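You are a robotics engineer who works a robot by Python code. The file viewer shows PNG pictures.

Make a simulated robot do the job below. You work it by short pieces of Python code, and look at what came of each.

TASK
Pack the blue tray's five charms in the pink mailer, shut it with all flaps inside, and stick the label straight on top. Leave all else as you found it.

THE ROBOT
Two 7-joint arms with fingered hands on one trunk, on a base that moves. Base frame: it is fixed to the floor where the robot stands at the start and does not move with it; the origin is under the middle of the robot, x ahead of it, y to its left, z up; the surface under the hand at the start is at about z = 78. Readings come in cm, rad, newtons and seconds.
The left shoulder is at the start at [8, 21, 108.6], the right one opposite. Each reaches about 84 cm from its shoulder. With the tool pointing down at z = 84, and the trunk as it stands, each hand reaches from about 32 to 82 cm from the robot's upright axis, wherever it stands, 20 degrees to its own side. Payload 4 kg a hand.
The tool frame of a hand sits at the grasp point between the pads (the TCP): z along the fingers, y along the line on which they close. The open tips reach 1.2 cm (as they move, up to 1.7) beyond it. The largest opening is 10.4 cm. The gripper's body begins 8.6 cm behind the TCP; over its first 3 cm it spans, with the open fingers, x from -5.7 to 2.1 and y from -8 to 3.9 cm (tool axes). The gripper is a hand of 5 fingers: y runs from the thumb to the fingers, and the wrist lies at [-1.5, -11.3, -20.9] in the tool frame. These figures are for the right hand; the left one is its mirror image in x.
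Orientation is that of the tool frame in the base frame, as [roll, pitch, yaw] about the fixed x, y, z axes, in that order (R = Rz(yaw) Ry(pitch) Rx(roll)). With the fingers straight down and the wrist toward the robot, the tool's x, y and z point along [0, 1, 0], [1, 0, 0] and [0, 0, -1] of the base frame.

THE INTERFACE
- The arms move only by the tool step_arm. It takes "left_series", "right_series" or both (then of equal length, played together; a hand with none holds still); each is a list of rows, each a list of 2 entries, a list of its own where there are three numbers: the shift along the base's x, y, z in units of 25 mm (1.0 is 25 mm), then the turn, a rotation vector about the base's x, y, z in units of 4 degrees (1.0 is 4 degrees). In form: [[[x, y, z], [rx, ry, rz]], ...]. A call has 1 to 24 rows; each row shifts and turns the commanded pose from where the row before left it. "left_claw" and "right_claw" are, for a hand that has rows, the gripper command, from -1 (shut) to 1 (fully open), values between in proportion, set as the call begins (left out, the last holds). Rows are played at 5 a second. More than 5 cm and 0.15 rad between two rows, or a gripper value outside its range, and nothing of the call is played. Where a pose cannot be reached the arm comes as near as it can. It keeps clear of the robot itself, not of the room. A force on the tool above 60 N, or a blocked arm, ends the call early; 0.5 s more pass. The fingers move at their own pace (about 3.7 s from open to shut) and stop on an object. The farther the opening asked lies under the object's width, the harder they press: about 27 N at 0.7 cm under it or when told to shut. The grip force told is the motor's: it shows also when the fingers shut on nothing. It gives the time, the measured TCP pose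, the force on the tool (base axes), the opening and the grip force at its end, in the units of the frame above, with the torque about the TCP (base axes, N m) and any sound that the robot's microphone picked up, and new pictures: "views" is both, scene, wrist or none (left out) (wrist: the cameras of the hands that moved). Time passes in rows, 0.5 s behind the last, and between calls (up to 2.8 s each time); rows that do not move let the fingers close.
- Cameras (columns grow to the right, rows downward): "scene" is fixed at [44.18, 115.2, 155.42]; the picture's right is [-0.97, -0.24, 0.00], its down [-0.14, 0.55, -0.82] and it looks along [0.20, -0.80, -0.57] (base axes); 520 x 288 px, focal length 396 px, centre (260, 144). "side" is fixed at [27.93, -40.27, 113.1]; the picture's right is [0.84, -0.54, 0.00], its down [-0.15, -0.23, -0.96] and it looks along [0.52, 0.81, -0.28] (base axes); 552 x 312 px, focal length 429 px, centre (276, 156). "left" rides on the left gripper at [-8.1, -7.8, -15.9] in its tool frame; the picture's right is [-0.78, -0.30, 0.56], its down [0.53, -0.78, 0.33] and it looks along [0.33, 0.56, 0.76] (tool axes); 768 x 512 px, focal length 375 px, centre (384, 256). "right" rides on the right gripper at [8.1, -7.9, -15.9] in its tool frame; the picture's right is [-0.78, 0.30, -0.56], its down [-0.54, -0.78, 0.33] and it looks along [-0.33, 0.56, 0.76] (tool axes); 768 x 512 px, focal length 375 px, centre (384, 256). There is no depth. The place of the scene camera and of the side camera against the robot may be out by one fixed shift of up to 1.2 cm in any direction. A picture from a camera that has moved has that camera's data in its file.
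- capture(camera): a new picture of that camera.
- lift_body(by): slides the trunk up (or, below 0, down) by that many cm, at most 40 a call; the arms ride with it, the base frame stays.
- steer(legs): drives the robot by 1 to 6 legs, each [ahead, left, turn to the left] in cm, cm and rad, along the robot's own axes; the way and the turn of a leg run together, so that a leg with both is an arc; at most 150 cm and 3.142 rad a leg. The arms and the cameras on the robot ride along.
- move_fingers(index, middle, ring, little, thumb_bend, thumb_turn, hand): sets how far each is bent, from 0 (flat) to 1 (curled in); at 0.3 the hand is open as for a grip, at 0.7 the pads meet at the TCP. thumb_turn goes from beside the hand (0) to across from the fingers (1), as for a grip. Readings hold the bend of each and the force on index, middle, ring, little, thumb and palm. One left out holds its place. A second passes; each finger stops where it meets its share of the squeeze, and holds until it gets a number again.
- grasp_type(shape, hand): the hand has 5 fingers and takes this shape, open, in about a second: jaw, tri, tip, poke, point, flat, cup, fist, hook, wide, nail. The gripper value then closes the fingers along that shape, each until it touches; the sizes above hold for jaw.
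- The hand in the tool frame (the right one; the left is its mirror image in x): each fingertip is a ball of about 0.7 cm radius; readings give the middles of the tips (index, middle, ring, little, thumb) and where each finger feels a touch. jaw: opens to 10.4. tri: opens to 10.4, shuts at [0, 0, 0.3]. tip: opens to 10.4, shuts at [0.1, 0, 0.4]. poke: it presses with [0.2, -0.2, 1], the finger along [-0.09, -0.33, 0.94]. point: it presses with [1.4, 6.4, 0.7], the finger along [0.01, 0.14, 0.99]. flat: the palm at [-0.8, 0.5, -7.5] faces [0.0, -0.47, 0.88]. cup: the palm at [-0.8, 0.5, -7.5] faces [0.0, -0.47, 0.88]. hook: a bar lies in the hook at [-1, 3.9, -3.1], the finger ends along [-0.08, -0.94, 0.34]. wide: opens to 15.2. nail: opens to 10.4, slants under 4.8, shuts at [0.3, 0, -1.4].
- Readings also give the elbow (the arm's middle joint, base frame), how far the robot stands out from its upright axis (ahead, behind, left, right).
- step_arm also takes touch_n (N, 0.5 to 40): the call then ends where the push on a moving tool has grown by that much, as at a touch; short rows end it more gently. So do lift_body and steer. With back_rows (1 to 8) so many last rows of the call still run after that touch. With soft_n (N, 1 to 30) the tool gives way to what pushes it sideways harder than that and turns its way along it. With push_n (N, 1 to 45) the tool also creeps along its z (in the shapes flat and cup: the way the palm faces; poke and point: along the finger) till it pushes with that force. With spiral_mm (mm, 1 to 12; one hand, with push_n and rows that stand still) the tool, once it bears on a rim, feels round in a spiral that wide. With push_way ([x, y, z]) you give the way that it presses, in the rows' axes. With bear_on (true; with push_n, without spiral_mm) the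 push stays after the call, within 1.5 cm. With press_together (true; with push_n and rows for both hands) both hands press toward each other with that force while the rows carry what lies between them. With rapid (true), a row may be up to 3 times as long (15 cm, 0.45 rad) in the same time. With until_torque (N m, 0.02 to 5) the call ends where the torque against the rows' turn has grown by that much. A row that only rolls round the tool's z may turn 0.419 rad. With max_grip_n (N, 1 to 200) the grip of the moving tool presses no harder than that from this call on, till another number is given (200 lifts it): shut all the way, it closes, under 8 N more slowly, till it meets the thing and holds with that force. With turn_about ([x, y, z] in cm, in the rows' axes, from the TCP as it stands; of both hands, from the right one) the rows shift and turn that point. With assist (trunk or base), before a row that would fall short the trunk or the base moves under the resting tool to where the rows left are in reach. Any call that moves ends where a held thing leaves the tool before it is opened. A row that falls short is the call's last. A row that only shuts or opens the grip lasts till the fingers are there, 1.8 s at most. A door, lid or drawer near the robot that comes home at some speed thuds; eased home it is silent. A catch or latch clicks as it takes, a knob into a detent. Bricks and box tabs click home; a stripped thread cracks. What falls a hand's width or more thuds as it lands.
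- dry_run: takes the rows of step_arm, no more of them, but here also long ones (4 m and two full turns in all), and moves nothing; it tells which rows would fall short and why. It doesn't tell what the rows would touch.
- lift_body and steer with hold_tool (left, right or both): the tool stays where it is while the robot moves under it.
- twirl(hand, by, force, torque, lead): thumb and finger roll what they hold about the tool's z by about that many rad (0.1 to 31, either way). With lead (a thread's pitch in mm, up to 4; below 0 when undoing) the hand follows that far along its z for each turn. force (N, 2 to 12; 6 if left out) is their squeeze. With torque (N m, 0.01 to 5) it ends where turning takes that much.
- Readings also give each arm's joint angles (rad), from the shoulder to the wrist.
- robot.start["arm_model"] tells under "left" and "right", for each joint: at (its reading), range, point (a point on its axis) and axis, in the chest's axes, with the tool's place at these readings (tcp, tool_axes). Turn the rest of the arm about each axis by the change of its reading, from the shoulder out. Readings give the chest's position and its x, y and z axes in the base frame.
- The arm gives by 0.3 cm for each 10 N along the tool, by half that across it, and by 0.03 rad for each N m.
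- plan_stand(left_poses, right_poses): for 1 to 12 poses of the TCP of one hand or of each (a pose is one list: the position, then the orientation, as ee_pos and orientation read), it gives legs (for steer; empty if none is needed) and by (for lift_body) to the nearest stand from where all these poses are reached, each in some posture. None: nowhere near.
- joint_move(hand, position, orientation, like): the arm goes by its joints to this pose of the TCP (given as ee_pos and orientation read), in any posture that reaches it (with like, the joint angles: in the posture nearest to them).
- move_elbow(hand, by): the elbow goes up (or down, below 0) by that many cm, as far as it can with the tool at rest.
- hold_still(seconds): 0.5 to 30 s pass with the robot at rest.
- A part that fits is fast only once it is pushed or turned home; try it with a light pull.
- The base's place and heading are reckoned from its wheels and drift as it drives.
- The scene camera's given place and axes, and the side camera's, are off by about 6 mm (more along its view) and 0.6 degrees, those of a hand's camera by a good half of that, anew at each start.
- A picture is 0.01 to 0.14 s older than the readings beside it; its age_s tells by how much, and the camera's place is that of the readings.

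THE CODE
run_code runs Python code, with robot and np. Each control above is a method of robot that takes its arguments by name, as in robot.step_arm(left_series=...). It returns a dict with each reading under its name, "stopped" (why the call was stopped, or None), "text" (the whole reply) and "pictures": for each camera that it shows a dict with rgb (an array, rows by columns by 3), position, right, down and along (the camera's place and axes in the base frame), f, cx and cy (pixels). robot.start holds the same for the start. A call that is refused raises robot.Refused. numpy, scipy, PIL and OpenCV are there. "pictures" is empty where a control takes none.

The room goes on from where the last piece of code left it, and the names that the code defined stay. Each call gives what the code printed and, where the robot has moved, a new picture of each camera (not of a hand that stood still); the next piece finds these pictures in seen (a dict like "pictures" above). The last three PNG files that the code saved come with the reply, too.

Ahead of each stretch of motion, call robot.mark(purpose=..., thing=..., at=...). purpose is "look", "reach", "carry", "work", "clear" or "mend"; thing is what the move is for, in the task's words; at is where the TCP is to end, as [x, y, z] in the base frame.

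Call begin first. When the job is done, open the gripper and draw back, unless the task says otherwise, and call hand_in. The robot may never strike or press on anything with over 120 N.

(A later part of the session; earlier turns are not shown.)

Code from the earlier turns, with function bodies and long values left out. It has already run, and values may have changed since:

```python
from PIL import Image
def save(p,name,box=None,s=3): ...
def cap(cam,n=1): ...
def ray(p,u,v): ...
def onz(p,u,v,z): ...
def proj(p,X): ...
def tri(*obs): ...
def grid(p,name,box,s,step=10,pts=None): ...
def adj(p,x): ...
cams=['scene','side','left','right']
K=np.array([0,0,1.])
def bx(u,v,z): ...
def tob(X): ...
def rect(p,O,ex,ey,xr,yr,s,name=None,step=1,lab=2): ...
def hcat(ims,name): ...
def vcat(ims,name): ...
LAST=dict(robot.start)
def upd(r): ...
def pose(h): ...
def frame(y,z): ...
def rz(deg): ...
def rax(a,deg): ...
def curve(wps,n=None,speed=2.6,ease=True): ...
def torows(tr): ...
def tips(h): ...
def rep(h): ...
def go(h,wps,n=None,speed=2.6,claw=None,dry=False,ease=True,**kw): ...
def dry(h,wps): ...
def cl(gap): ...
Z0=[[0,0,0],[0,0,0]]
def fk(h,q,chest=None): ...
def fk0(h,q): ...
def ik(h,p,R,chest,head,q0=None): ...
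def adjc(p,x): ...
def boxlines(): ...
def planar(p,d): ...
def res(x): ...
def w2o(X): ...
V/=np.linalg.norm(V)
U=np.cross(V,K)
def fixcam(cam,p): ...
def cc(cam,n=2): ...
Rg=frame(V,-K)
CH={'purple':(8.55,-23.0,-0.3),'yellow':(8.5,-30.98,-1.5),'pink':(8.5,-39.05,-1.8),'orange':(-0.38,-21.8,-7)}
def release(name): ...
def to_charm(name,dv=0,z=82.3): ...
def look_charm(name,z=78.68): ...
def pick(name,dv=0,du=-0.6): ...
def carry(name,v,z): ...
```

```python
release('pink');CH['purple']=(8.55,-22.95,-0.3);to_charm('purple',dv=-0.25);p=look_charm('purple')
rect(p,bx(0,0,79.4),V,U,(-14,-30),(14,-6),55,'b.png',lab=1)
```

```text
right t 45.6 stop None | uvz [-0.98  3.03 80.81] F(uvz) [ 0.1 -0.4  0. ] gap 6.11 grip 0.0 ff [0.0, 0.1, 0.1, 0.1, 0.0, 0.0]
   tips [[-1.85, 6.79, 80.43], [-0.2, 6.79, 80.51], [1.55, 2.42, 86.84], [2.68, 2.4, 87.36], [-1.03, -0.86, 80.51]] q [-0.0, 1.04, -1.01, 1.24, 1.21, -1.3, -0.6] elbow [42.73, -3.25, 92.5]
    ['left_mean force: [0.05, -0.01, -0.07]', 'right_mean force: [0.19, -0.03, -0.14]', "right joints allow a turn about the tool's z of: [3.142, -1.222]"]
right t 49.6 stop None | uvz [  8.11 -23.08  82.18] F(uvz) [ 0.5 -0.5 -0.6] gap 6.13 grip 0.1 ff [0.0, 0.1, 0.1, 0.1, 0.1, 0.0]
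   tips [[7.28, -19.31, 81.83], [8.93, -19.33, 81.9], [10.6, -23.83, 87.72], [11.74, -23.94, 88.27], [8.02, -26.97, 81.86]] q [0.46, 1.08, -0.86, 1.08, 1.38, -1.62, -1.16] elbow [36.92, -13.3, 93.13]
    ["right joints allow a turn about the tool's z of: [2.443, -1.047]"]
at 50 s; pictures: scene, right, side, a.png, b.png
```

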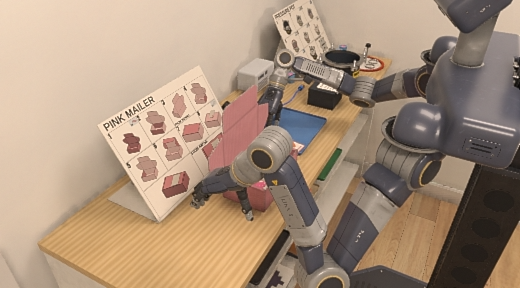

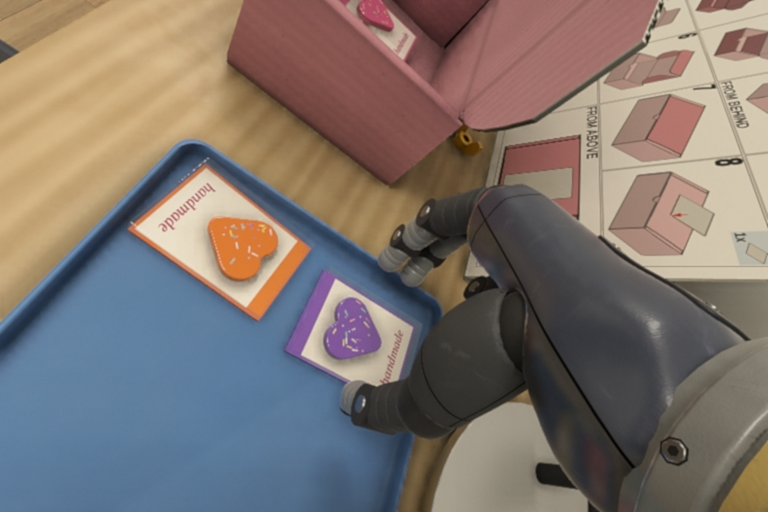

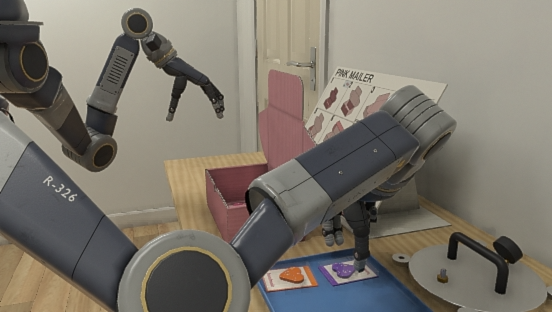

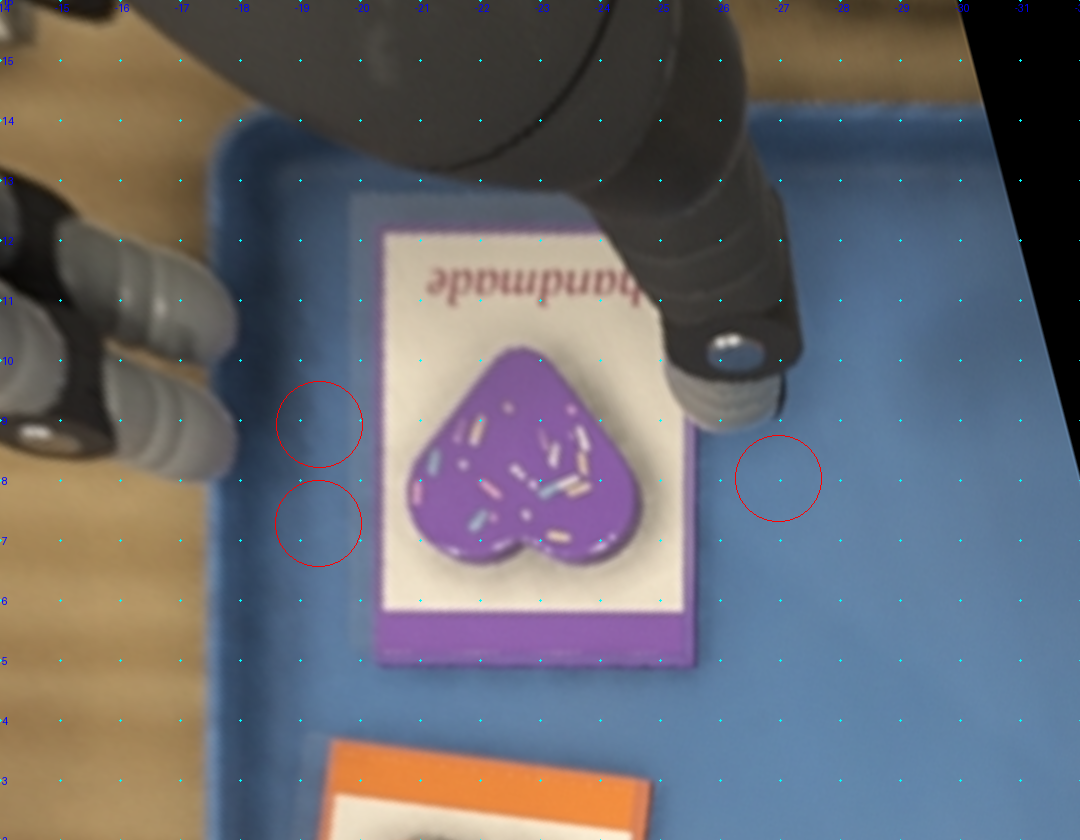

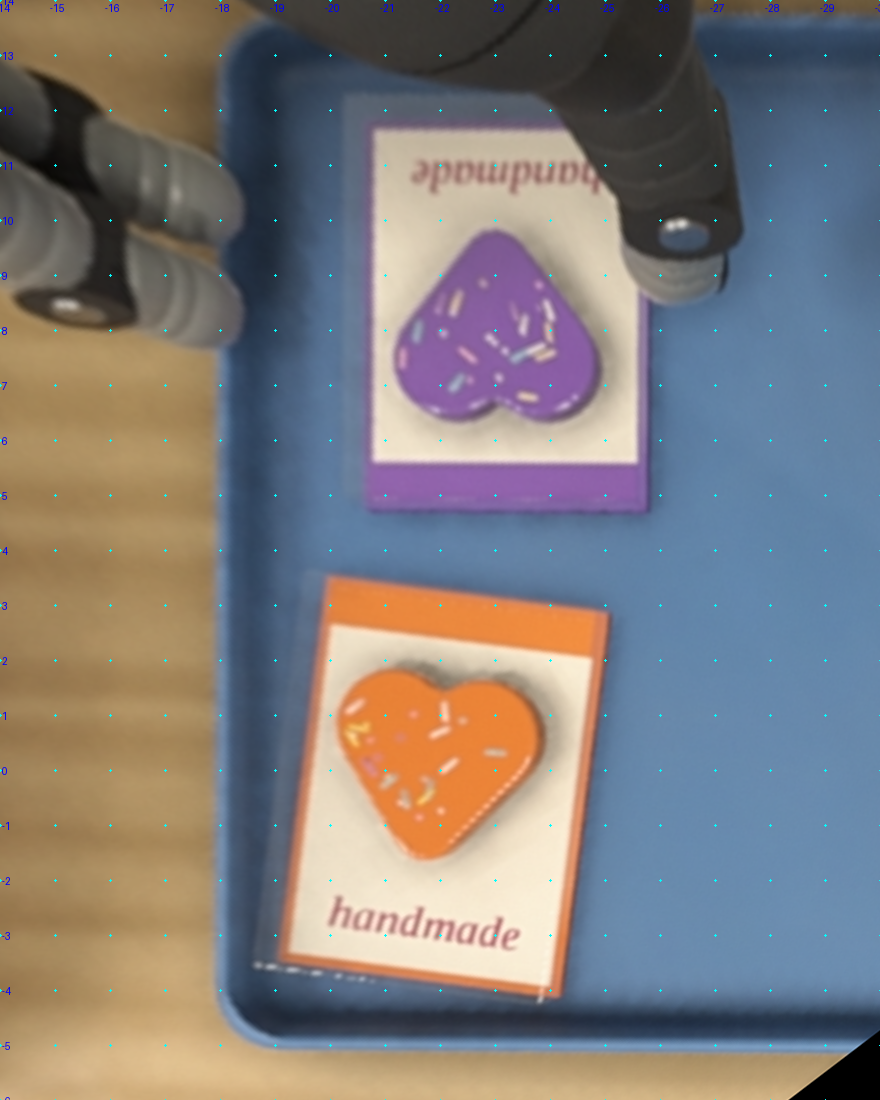

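```python
if pick('purple',dv=-0.17,du=-0.5): carry('purple',-3.0,81.1)
```

```text
right t 51.1 stop None | uvz [  8.07 -23.2   79.68] F(uvz) [ 0.9 -0.7 -0.8] gap 6.13 grip 0.1 ff [0.0, 0.1, 0.1, 0.0, 0.1, 0.1]
   tips [[7.21, -19.43, 79.31], [8.86, -19.44, 79.38], [10.57, -23.91, 85.22], [11.71, -24.01, 85.77], [8.0, -27.09, 79.38]] q [0.47, 1.05, -0.9, 1.06, 1.38, -1.58, -1.2] elbow [36.31, -13.27, 92.56]
    ["right joints allow a turn about the tool's z of: [2.618, -1.222]"]
right t 52.9 stop None | uvz [  8.12 -23.19  79.49] F(uvz) [0.4 1.3 0.3] gap 4.97 grip 6.2 ff [2.9, 3.0, 0.0, 0.0, 6.0, 0.0]
   tips [[7.31, -20.09, 79.11], [8.94, -20.09, 79.08], [10.6, -23.86, 85.92], [11.8, -23.92, 86.46], [8.06, -26.5, 79.22]] q [0.47, 1.05, -0.9, 1.06, 1.38, -1.58, -1.2] elbow [36.31, -13.27, 92.56]
    ['left_mean force: [0.01, -0.02, 0.25]', 'right_mean force: [-0.12, -0.13, 0.03]', 'right_touch: [[0.76, 2.57, 0.4], [-0.7, 2.6, 0.49], -, -, [0.03, -2.81, 0.3]]', "right joints allow a turn about the tool's z of: [2.618, -1.222]"]
right t 57.2 stop None | uvz [-1.11 -3.15 81.15] F(uvz) [ 0.2 -0.7 -0.2] gap 4.96 grip 5.7 ff [2.6, 3.3, 0.0, 0.0, 5.8, 0.0]
   tips [[-2.01, -0.03, 80.79], [-0.32, -0.04, 80.73], [1.4, -3.5, 87.72], [2.56, -3.6, 88.23], [-1.13, -6.46, 80.88]] q [0.17, 0.98, -1.0, 1.38, 1.23, -1.4, -0.65] elbow [40.04, -7.02, 91.02]
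    ['right_touch: [[0.9, 2.53, 0.38], [-0.78, 2.79, 0.35], -, -, [-0.06, -2.76, 0.29]]', "right joints allow a turn about the tool's z of: [3.665, -1.571]"]
at 57 s; pictures: scene, right, side
```

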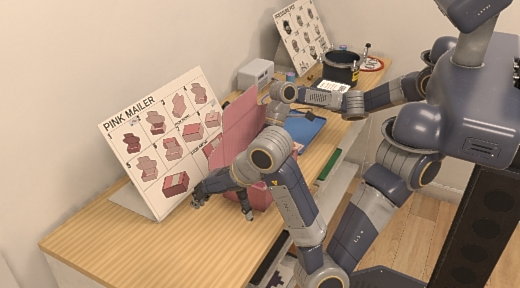

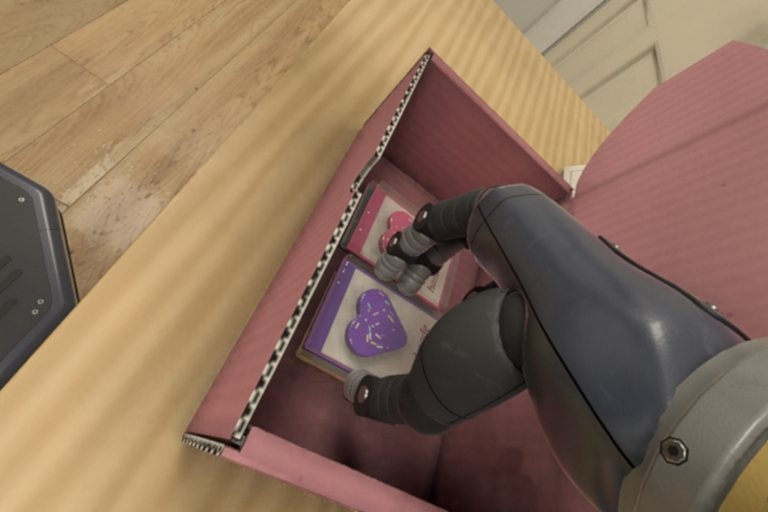

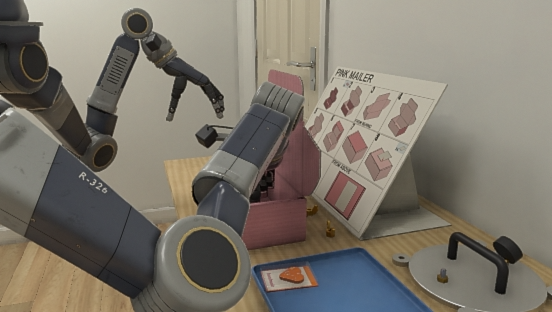

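```python
release('purple');CH['orange']=(-0.15,-21.78,-6.5);to_charm('orange',dv=-0.95,z=81.6);p=look_charm('orange',79.4)
```

```text
right t 58.5 stop None | uvz [-1.11 -3.07 81.27] F(uvz) [0.2 0.5 0.2] gap 6.16 grip 0.0 ff [0.0, 0.1, 0.0, 0.0, 0.2, 0.0]
   tips [[-2.03, 0.78, 80.91], [-0.37, 0.62, 80.77], [1.38, -3.62, 87.12], [2.5, -3.9, 87.84], [-1.07, -7.03, 81.04]] q [0.17, 0.98, -1.0, 1.38, 1.23, -1.4, -0.65] elbow [40.04, -7.02, 91.02]
    ['left_mean force: [0.08, 0.06, 0.11]', 'right_mean force: [0.13, -0.09, 0.17]', "right joints allow a turn about the tool's z of: [3.665, -1.571]"]
right t 61.6 stop None | uvz [ -0.58 -22.65  81.46] F(uvz) [-0.1  0.1  0. ] gap 6.17 grip 0.0 ff [0.1, 0.0, 0.0, 0.1, 0.0, 0.0]
   tips [[-1.02, -18.72, 81.1], [0.59, -18.94, 80.99], [1.8, -23.62, 86.99], [2.95, -23.86, 87.69], [-1.01, -26.59, 81.23]] q [0.69, 0.85, -0.94, 1.57, 1.29, -1.64, -0.88] elbow [29.99, -14.19, 88.01]
    ["right joints allow a turn about the tool's z of: [1.92, -2.443]"]
at 62 s; pictures: scene, right, side, a.png
```

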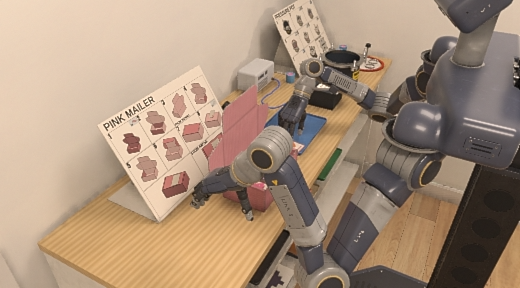

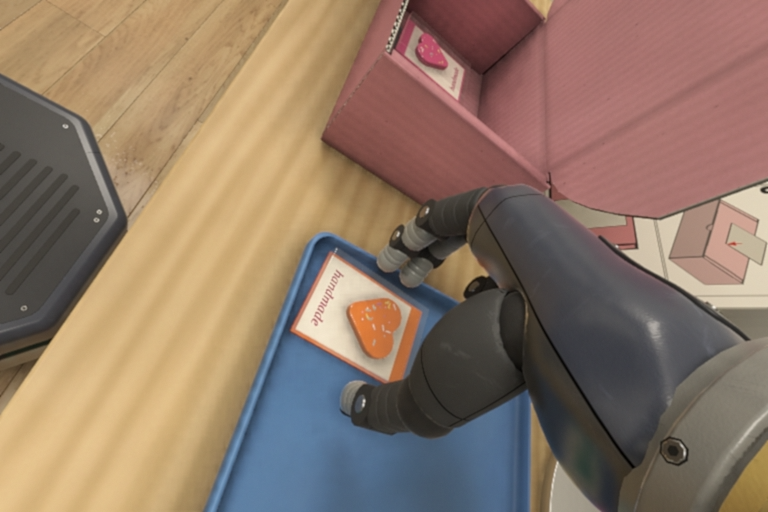

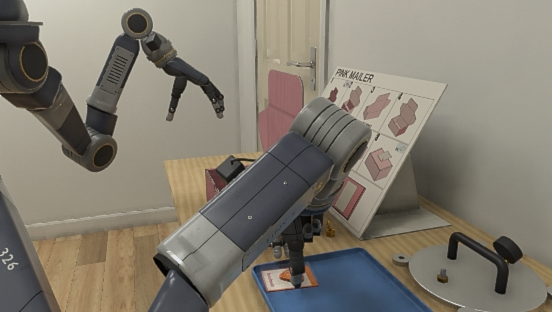

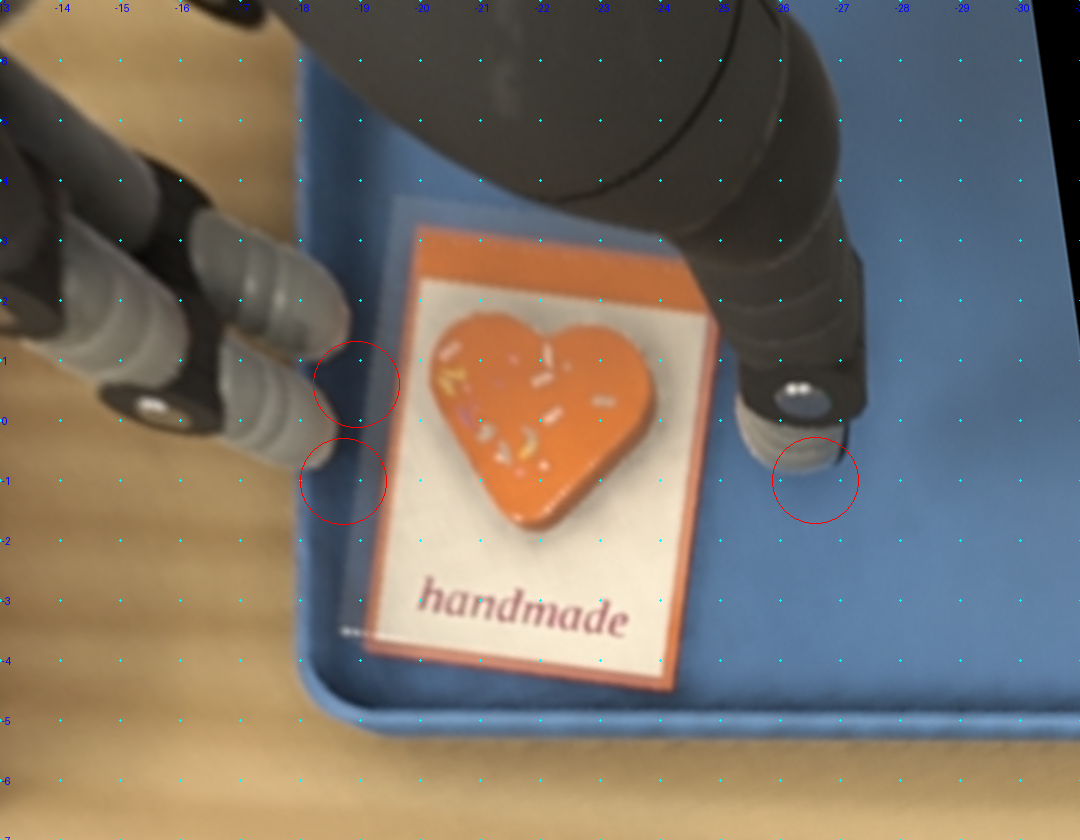

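```python
Ro=rz(-6.5)*Rg
go('right',[(bx(-0.55,-22.62,79.9),Ro)],n=5,touch_n=1.5,ease=False)
b=tob(pose('right')[0])
robot.mark(purpose='work',thing='orange charm',at=bx(-0.5,-23.7,b[2]-0.2).tolist())
go('right',[(bx(-0.55,b[1]-0.3,b[2]-0.15),Ro),(bx(-0.5,-23.7,b[2]-0.25),Ro)],n=4,ease=False)
p=look_charm('orange',79.4)
```

```text
right t 63.2 stop stopped in row 5 (right hand): the force on the tool changed by as much as was asked; the commanded pose now lies on the row's line, as far along as the tool got | uvz [ -0.6  -22.71  80.39] F(uvz) [-0.3  0.2 -0.4] gap 6.22 grip 0.0 ff [0.3, 0.0, 0.1, 0.1, 0.0, 0.0]
   tips [[-1.04, -18.77, 80.03], [0.74, -19.03, 79.96], [1.79, -23.68, 85.92], [2.94, -23.91, 86.62], [-1.03, -26.65, 80.16]] q [0.69, 0.83, -0.96, 1.56, 1.27, -1.63, -0.9] elbow [29.74, -13.76, 87.24]
    ["right joints allow a turn about the tool's z of: [2.094, -2.443]"]
right t 64.4 stop None | uvz [ -0.46 -23.53  80.31] F(uvz) [-0.5  1.3  5.4] gap 6.28 grip 0.2 ff [0.5, 4.3, 0.0, 0.0, 0.1, 0.0]
   tips [[-0.9, -19.59, 80.01], [0.78, -19.71, 79.92], [1.93, -24.58, 85.82], [3.08, -24.82, 86.52], [-0.89, -27.46, 80.02]] q [0.71, 0.83, -0.94, 1.54, 1.29, -1.64, -0.94] elbow [29.28, -13.48, 87.48]
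    ['right_touch: [[0.85, 3.67, 1.04], [-0.81, 3.69, 1.12], -, -, -]', "right joints allow a turn about the tool's z of: [2.094, -2.443]"]
at 64 s; pictures: scene, right, side, a.png
```

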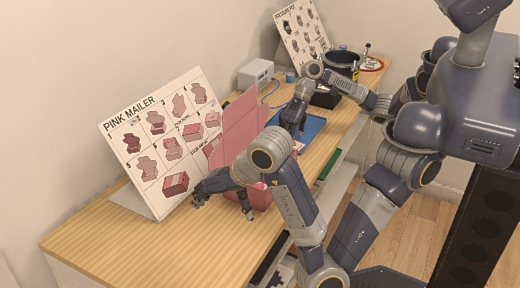

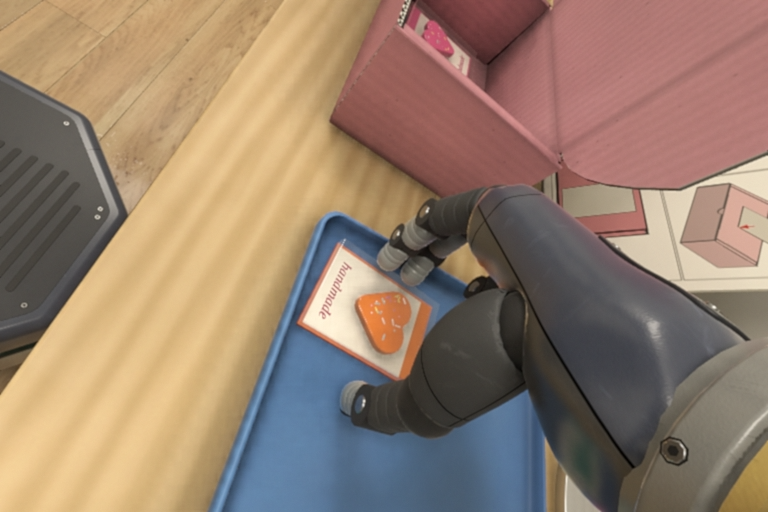

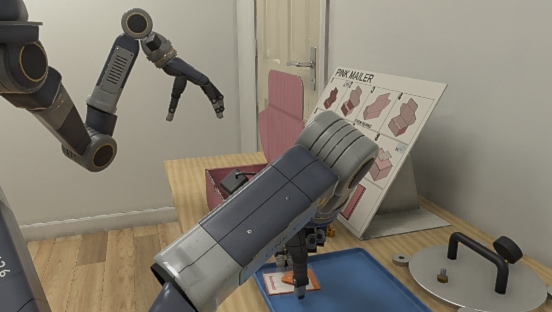

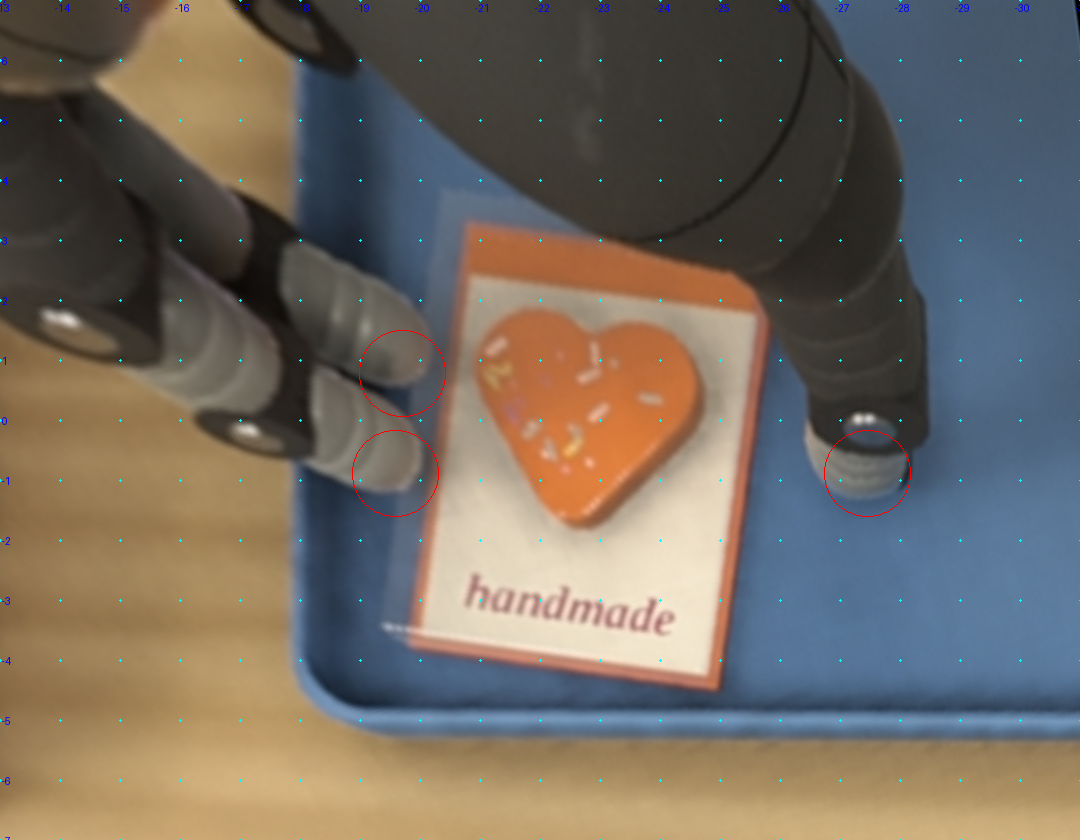

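```python
robot.mark(purpose='reach',thing='orange charm',at=bx(-0.5,-23.1,79.6).tolist())
tr=[pose('right'),(bx(-0.47,-23.45,80.65),Ro),(bx(-0.5,-23.0,80.65),Ro),(bx(-0.5,-22.9,80.3),Ro),(bx(-0.5,-22.95,80.0),Ro),(bx(-0.5,-23.1,79.75),Ro)]
upd(robot.step_arm(right_series=torows(tr),touch_n=6));rep('right')
z=pose('right')[0][2]
if z<79.9:
    upd(robot.step_arm(right_series=[[[0,0,min(0,79.6-z)/2.5],[0,0,0]]]+[Z0]*3,right_claw=cl(4.2),max_grip_n=6));rep('right')
    if 4.6<LAST['right_finger_gap']<5.5 and LAST['right_finger_force']>3: carry('orange',0,81.7)
```

```text
right t 65.7 stop None | uvz [ -0.58 -23.16  79.73] F(uvz) [-0.2 -0.1 -0.5] gap 6.24 grip 0.1 ff [0.1, 0.0, 0.1, 0.1, 0.0, 0.0]
   tips [[-1.03, -19.23, 79.36], [0.64, -19.5, 79.25], [1.82, -24.1, 85.25], [2.97, -24.33, 85.95], [-1.01, -27.1, 79.52]] q [0.7, 0.82, -0.96, 1.55, 1.26, -1.63, -0.93] elbow [29.41, -13.71, 87.25]
    ["right joints allow a turn about the tool's z of: [2.094, -2.443]"]
right t 67.0 stop None | uvz [ -0.58 -23.16  79.68] F(uvz) [-0.1  0.9  2.3] gap 4.97 grip 6.4 ff [3.2, 4.5, 0.1, 0.0, 5.6, 0.1]
   tips [[-1.04, -19.75, 79.27], [0.72, -19.91, 79.27], [1.83, -24.15, 85.61], [2.86, -24.43, 86.19], [-0.98, -26.31, 79.4]] q [0.7, 0.82, -0.96, 1.55, 1.26, -1.63, -0.93] elbow [29.04, -13.48, 87.22]
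    ['left_mean force: [-0.05, 0.15, 0.01]', 'right_mean force: [0.13, 0.05, 2.24]', 'right_touch: [[0.89, 2.89, 0.69], [-1.01, 2.94, 0.73], -, -, [-0.05, -2.61, 0.34]]', "right joints allow a turn about the tool's z of: [2.094, -2.443]"]
right t 70.5 stop None | uvz [-0.95  0.22 81.46] F(uvz) [ 0.3 -0.3  0.8] gap 4.98 grip 6.1 ff [2.9, 3.9, 0.1, 0.0, 6.1, 0.1]
   tips [[-1.84, 3.38, 81.07], [-0.08, 3.4, 81.06], [1.62, -0.16, 88.05], [2.73, -0.21, 88.49], [-0.95, -3.03, 81.15]] q [0.08, 1.02, -1.0, 1.31, 1.23, -1.36, -0.62] elbow [41.71, -4.94, 92.1]
    ['right_touch: [[0.93, 2.63, 0.41], [-0.89, 2.77, 0.47], -, -, [-0.01, -2.79, 0.32]]', "right joints allow a turn about the tool's z of: [2.094, -1.571]"]
at 71 s; pictures: scene, right, side
```

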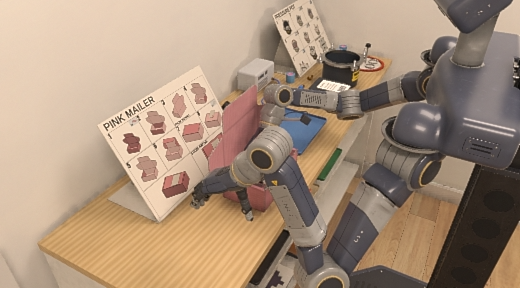

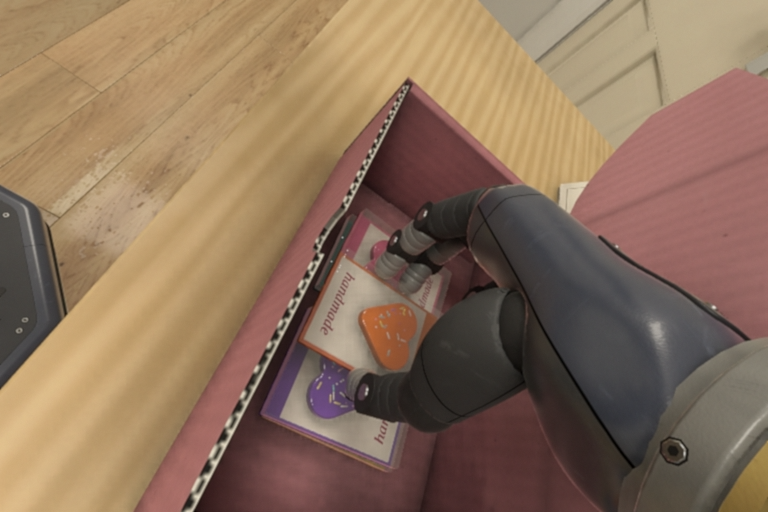

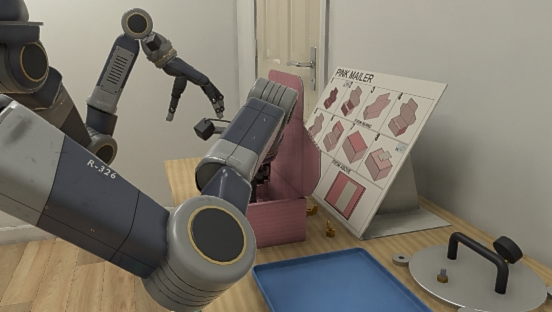

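```python
release('orange')
robot.mark(purpose='clear',thing='orange charm',at=(pose('right')[0]+[0,0,10]).tolist())
upd(robot.lift_body(by=10));rep('right');rep('left')
def go2(L,Rr,n,dry=False,ease=True,**kw):
    a={}
    if L:a['left_series']=torows(curve([pose('left')]+L,n,ease=ease))
    if Rr:a['right_series']=torows(curve([pose('right')]+Rr,n,ease=ease))
    if dry:
        for k,v in a.items():print(k,'max step',max(np.linalg.norm(x[0]) for x in v)*2.5,max(np.linalg.norm(x[1]) for x in v)*np.radians(4))
        return print(robot.dry_run(**a)['text'])
    r=upd(robot.step_arm(**a,**kw))
    if L:rep('left')
    if Rr:rep('right')
    return r
IL=np.array([-0.62,5.81,0.28]);IR=np.array([0.93,5.76,0.3]);MR=np.array([0,5.78,0.37])
def at(tip,R,off): return (tip-R.apply(off),R)
RL=frame(U,-V-0.12*K);RR=frame(U,V-0.12*K);RT=rz(18)*frame(U,-K)
Lw=[at(bx(1.5,19,98),frame(U,-V-0.55*K),IL),at(bx(3.2,6.8,96.3),RL,IL)]
Rw=[(bx(-3.5,0.5,99),rz(-32)*Rg),(bx(-2.8,1.3,107.2),rz(-62)*Rg),at(bx(6.3,3.3,108.6),RT,MR),at(bx(8.3,3.5,107),RT,MR),at(bx(8.2,3.5,104.5),RT,MR)]
go2(Lw,Rw,22,dry=True)
```

```text
right t 71.8 stop None | uvz [-0.94  0.21 81.48] F(uvz) [-0.2 -1.2  0.5] gap 6.31 grip 0.0 ff [0.0, 0.4, 0.0, 0.0, 0.0, 0.1]
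   tips [[-1.86, 4.05, 81.05], [-0.02, 4.1, 81.12], [1.61, -0.48, 87.41], [2.87, -0.54, 87.91], [-0.9, -3.67, 81.22]] q [0.08, 1.02, -1.0, 1.31, 1.23, -1.36, -0.62] elbow [41.71, -4.94, 92.1]
    ['left_mean force: [0.01, 0.0, 0.24]', 'right_mean force: [-0.08, -0.04, 0.5]', "right joints allow a turn about the tool's z of: [2.094, -1.571]"]
right t 73.6 stop None | uvz [-8.30e-01  7.00e-02  9.14e+01] F(uvz) [-0.3  0.7 -0.3] gap 6.3 grip 0.1 ff [0.1, 0.0, 0.0, 0.0, 0.0, 0.0]
   tips [[-1.76, 3.91, 90.97], [0.08, 3.96, 91.04], [1.68, -0.64, 96.95], [2.82, -0.67, 97.56], [-0.79, -3.81, 91.14]] q [0.08, 1.02, -1.0, 1.31, 1.23, -1.36, -0.62] elbow [41.43, -4.82, 101.98]
left t 73.6 stop None | uvz [ -5.7   27.95 103.94] F(uvz) [-0.1 -0.2  0.1] gap 10.39 grip 0.0 ff [0.1, 0.0, 0.0, 0.0, 0.0, 0.0]
   tips [[0.1, 27.27, 103.64], [0.14, 29.02, 103.57], [0.26, 30.76, 103.9], [-0.03, 32.22, 105.78], [-11.68, 27.94, 103.74]] q [1.1, 0.86, -0.46, 1.98, 0.84, -2.01, -0.02] elbow [42.78, 61.94, 97.89]
left_series max step 2.0658948607001197 0.09122291250638677
right_series max step 1.8803319850415823 0.08654400606944594
every row is in reach
left fingertips at the last pose, as now bent (base frame): [[69.3, 30.8, 96.4], [69.4, 30.9, 94.7], [69.7, 31.4, 93.1], [69.9, 33.5, 91.8], [58.0, 33.8, 95.8]]
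right fingertips at the last pose, as now bent (base frame): [[71.3, 27.0, 104.6], [71.6, 25.2, 104.6], [67.0, 23.4, 110.6], [67.0, 22.3, 111.2], [63.7, 25.6, 104.7]]
at 74 s; pictures: scene, right, left, side
```

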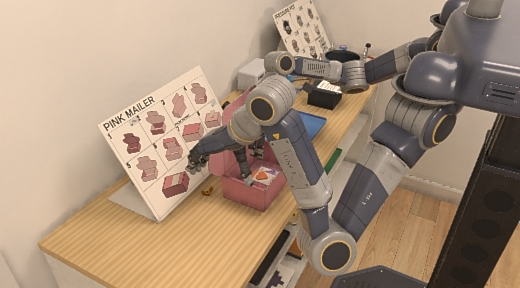

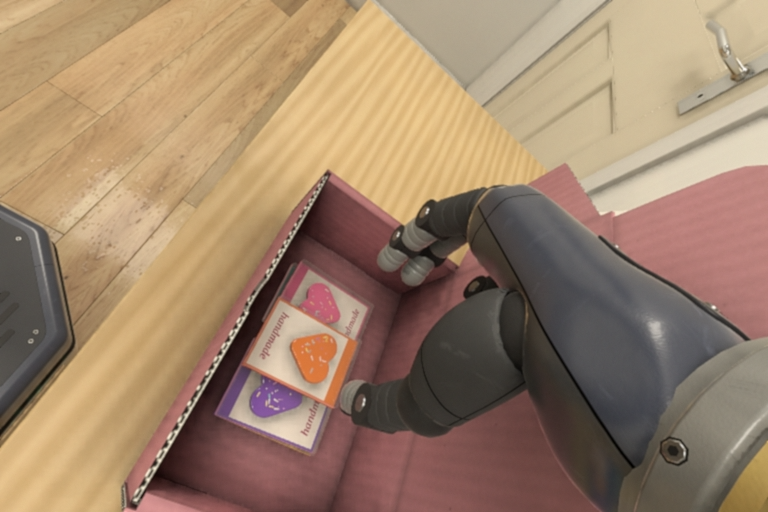

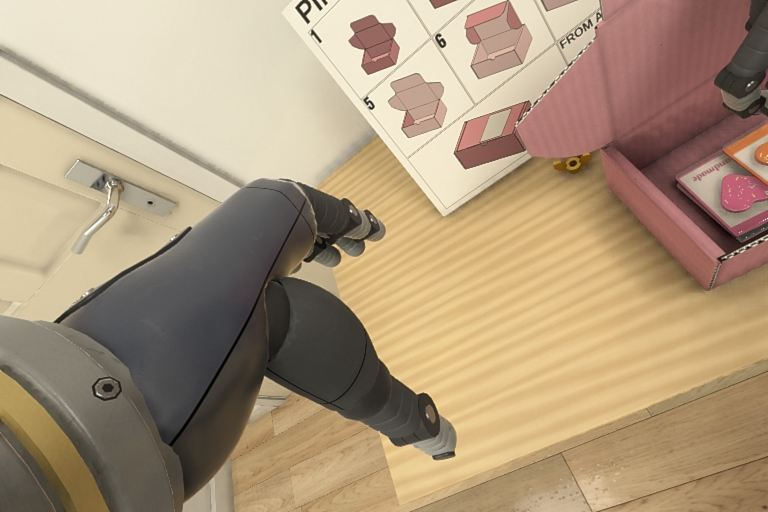

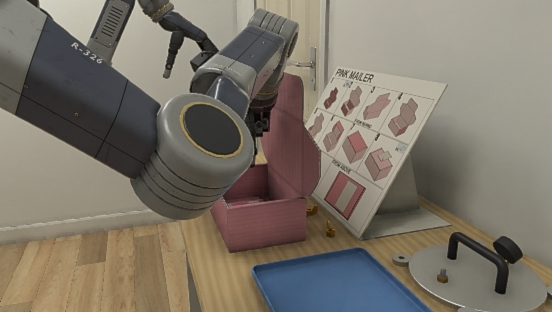

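```python
HU,HZ,LL,TT,WV=6.55,86.15,13.05,6.95,9.75
WO=[(0.2,0),(0.6,1.5),(1.35,3),(3,5),(5.55,6.88),(9.7,6.88),(12.25,0)]
def lidax(th):
    t=np.radians(th);return np.array([-np.sin(t),0,np.cos(t)]),np.array([-np.cos(t),0,-np.sin(t)])
def lidpt(th,s,d,v):
    a,n=lidax(th);return np.array([HU,v,HZ])+a*s+n*d
def tuckpt(th,ph,r,v,off=0):
    f=np.radians(ph);return lidpt(th,LL+r*np.cos(f)+off*np.sin(f),r*np.sin(f)-off*np.cos(f),v)
def wingpt(th,w,s,r,sg,off=0):
    f=np.radians(w);return lidpt(th,s,r*np.sin(f)-off*np.cos(f),sg*(WV+r*np.cos(f)+off*np.sin(f)))
BP=[0,0,0]
def b2w(X,bp=None):
    bp=BP if bp is None else bp
    X=rz(bp[2]).apply(X)+[bp[0],bp[1],0];return bx(*X)
def model(th,ph,wl,wr,bp=None):
    L=[[(-6.72,-10.9,z),(6.72,-10.9,z),(6.72,10.9,z),(-6.72,10.9,z),(-6.72,-10.9,z)] for z in(78.2,86)]
    L+=[[lidpt(th,0,0,WV),lidpt(th,LL,0,WV),lidpt(th,LL,0,-WV),lidpt(th,0,0,-WV)]]
    L+=[[tuckpt(th,ph,r,v) for r,v in[(0,9.25),(5.6,9.25),(6.55,8.85),(TT,7.9),(TT,-7.9),(6.55,-8.85),(5.6,-9.25),(0,-9.25)]]]
    L+=[[wingpt(th,w,s,r,sg) for s,r in WO] for w,sg in((wl,1),(wr,-1))]
    return [[b2w(np.array(x,float),bp) for x in l] for l in L]
def show(th,ph,wl,wr,bp=None,s=1.7):
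    M=model(th,ph,wl,wr,bp);P={c:cc(c) for c in cams}
    grid(P['left'],'a.png',(0,0,768,512),s,40,pts=M);grid(P['right'],'b.png',(0,0,768,512),s,40,pts=M)
    grid(P['side'],'t1.png',(170,60,350,270),4,20,pts=M);grid(P['scene'],'t2.png',(190,70,330,230),5.25,20,pts=M)
    import os
    hcat([Image.open('t1.png').copy(),Image.open('t2.png').copy()],'c.png');os.remove('t1.png');os.remove('t2.png')
    return P
robot.mark(purpose='reach',thing="mailer's front flap",at=Rw[-1][0].tolist())
go2(Lw,Rw,20,right_claw=1)
P=show(0,0,0,0)
```

```text
left t 78.5 stop None | uvz [-2.77  7.15 95.92] F(uvz) [ 0.8 -0.1 -0.1] gap 10.39 grip 0.1 ff [0.0, 0.0, 0.0, 0.1, 0.0, 0.1]
   tips [[3.04, 6.79, 96.49], [3.06, 6.93, 94.75], [3.16, 7.48, 93.06], [2.86, 9.52, 91.85], [-8.75, 6.93, 95.96]] q [1.16, 0.14, -0.62, 1.68, 1.53, -1.47, 0.16] elbow [30.0, 48.05, 88.77]
    ["left joints allow a turn about the tool's z of: [1.745, -2.967]", "right joints allow a turn about the tool's z of: [1.571, -2.269]"]
right t 78.5 stop None | uvz [  2.62   1.7  104.97] F(uvz) [-0.2  0.1  0. ] gap 9.54 grip 0.0 ff [0.2, 0.1, 0.0, 0.0, 0.0, 0.0]
   tips [[7.77, 4.34, 104.64], [8.4, 2.72, 104.5], [2.69, -0.88, 110.53], [3.0, -1.98, 111.14], [-2.95, -0.15, 104.91]] q [-0.16, 1.31, -0.94, 1.42, 0.6, -1.74, 0.86] elbow [46.76, 0.34, 109.64]
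    ["left joints allow a turn about the tool's z of: [1.745, -2.967]", "right joints allow a turn about the tool's z of: [1.571, -2.269]"]
at 83 s; pictures: scene, right, left, side, a.png, b.png, c.png
```

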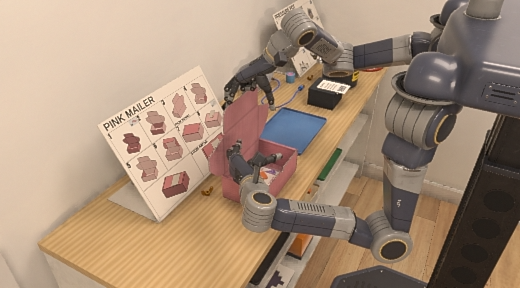

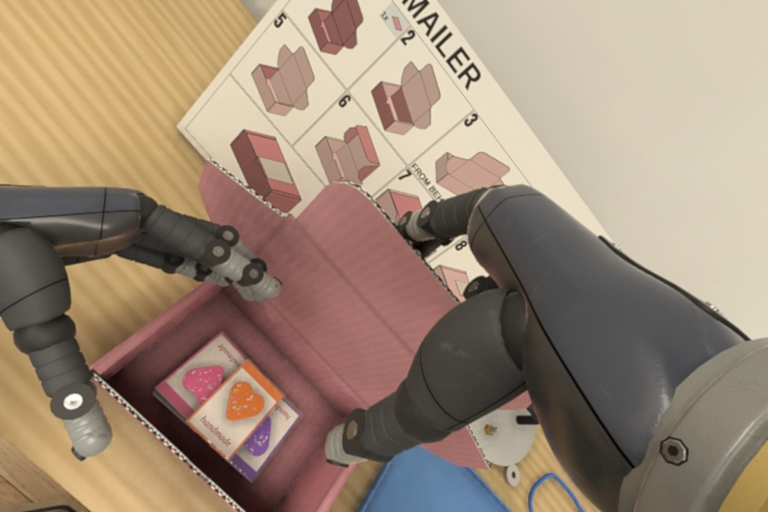

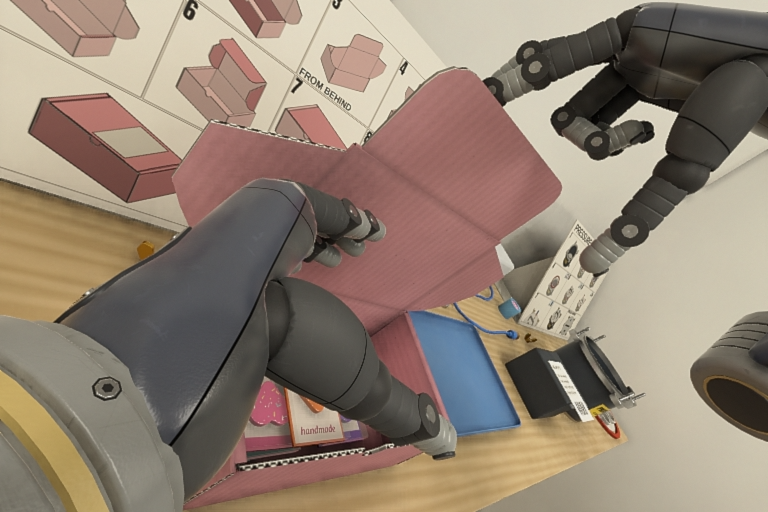

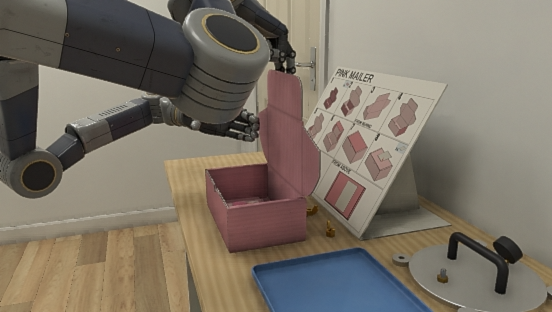

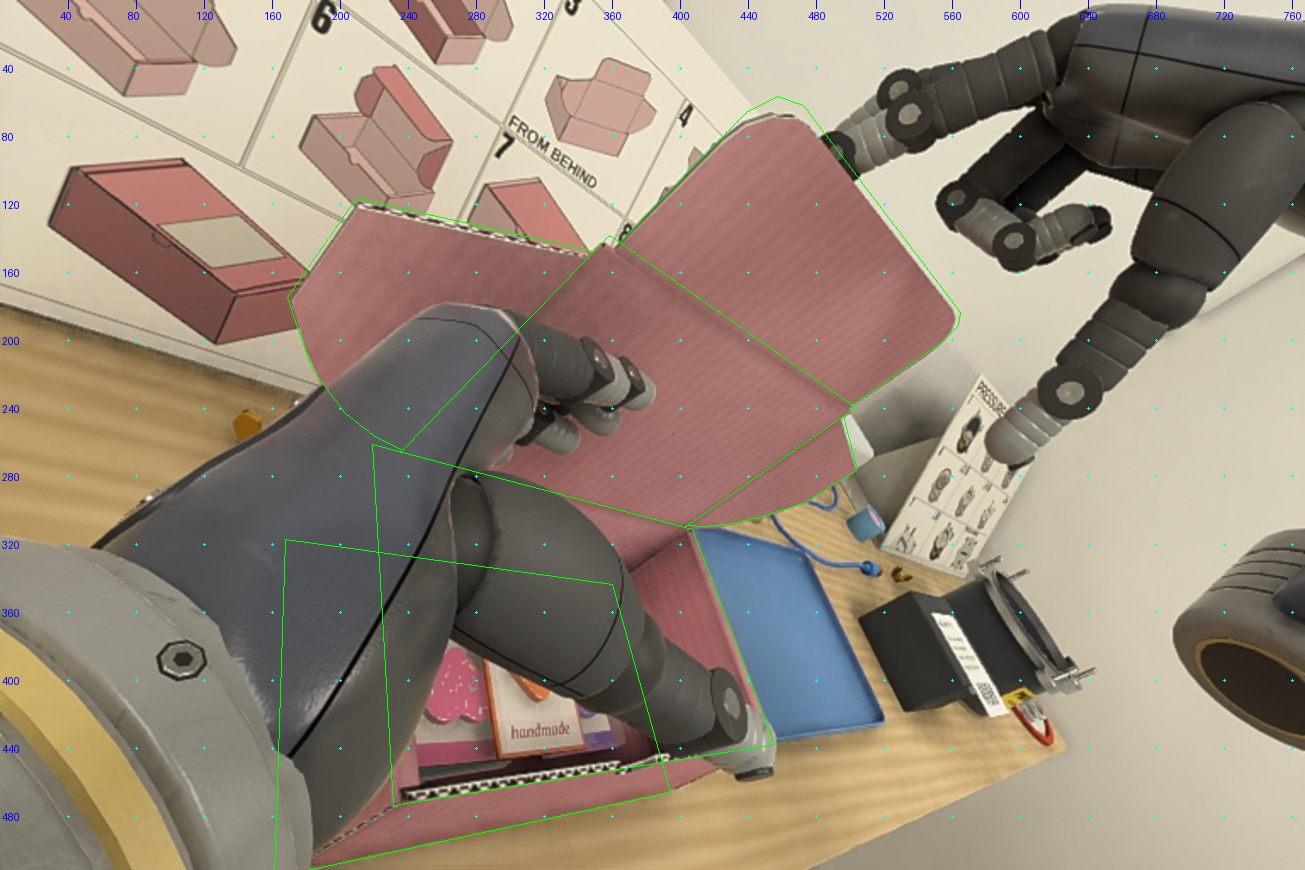

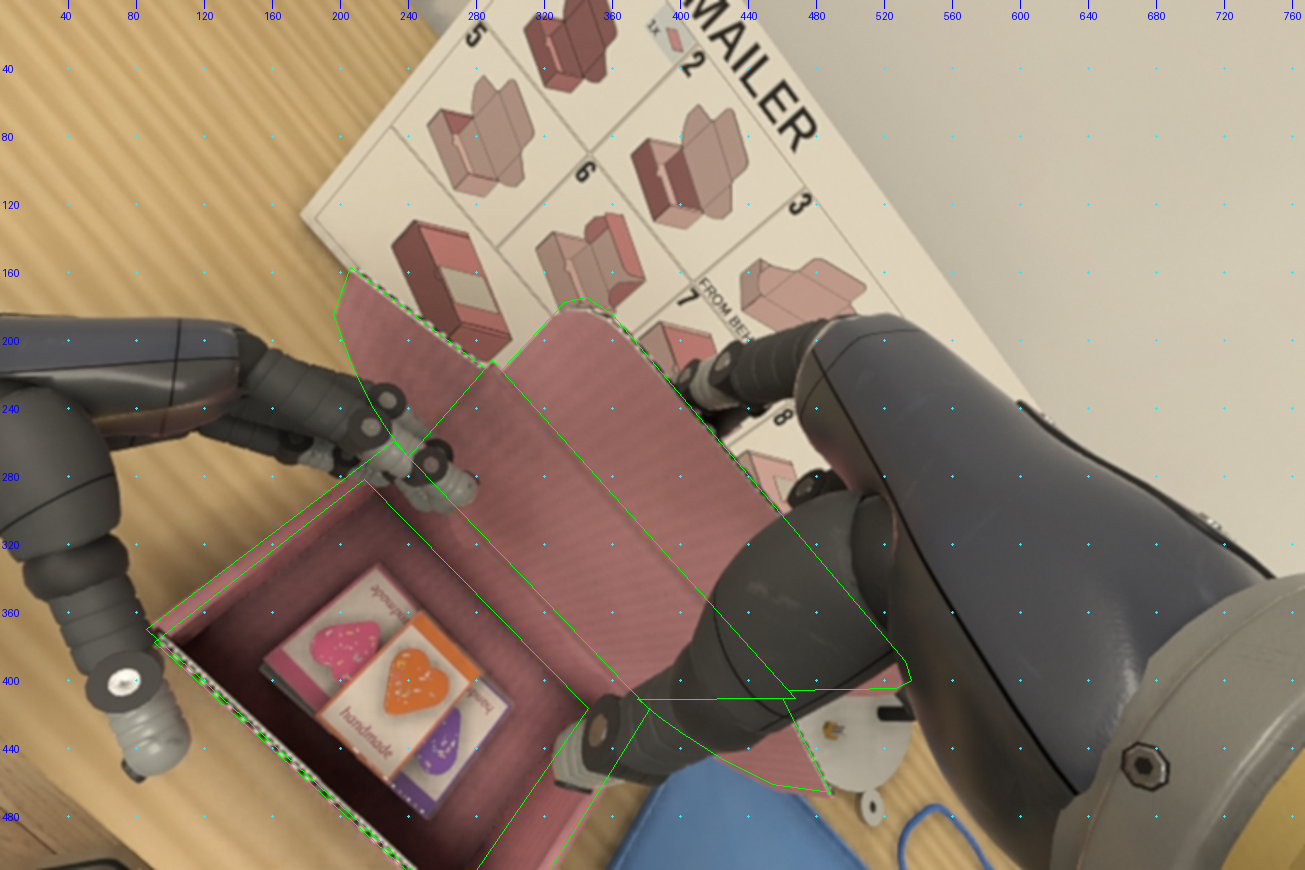

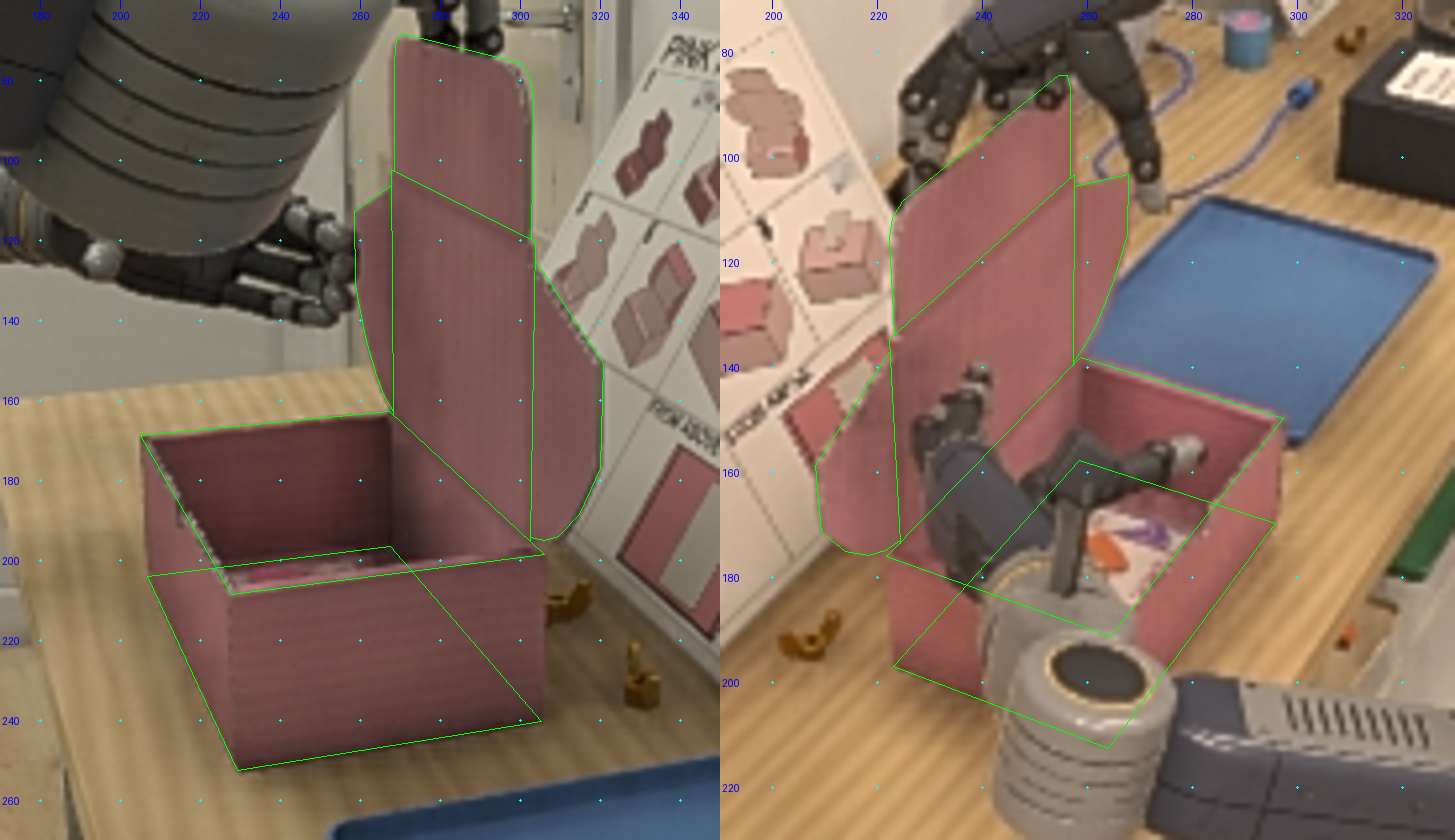

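```python
Plabel_left=P['left'];Plabel_scene=P['scene']
def play(trs,**kw):
    r=upd(robot.step_arm(**{h+'_series':torows([pose(h)]+t) for h,t in trs.items()},**kw))
    for h in trs:rep(h)
    return r
w=[at(b2w(tuckpt(th,ph,5.1,4.3,0.9)),RT,IR) for th,ph in[(7,3),(14,12),(14,30),(14,48),(14,64),(14,80)]]
robot.mark(purpose='work',thing="mailer's front flap",at=w[-1][0].tolist())
go('right',w,n=11)
rep('left')
P=show(14,80,0,0)
```

```text
right t 86.7 stop None | uvz [-7.02  1.58 99.66] F(uvz) [0.8 1.  3. ] gap 9.57 grip 0.1 ff [2.5, 0.0, 0.1, 0.0, 0.0, 0.0]
   tips [[-2.01, 4.13, 99.32], [-1.23, 2.61, 99.28], [-7.01, -1.04, 105.21], [-6.71, -2.14, 105.81], [-12.58, -0.28, 99.51]] q [-0.16, 1.14, -1.09, 1.75, 0.5, -1.86, 1.1] elbow [45.11, 0.22, 105.27]
    ['left_touch: [[-1.08, 6.75, 0.43], -, -, -, -]', 'right_touch: [[1.11, 5.45, 0.89], -, -, -, -]', "right joints allow a turn about the tool's z of: [1.92, -3.142]"]
left t 86.7 stop None | uvz [-2.77  7.16 95.89] F(uvz) [-1.6  0.  -0.6] gap 10.38 grip 0.0 ff [2.1, 0.0, 0.0, 0.0, 0.0, 0.1]
   tips [[3.34, 6.83, 96.61], [3.05, 6.94, 94.69], [3.15, 7.49, 93.0], [2.83, 9.53, 91.79], [-8.75, 6.94, 95.96]] q [1.16, 0.14, -0.62, 1.68, 1.53, -1.47, 0.16] elbow [29.98, 48.28, 88.65]
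    ['left_touch: [[-1.08, 6.75, 0.43], -, -, -, -]', 'right_touch: [[1.11, 5.45, 0.89], -, -, -, -]', "right joints allow a turn about the tool's z of: [1.92, -3.142]"]
at 91 s; pictures: scene, right, side, a.png, b.png, c.png
```

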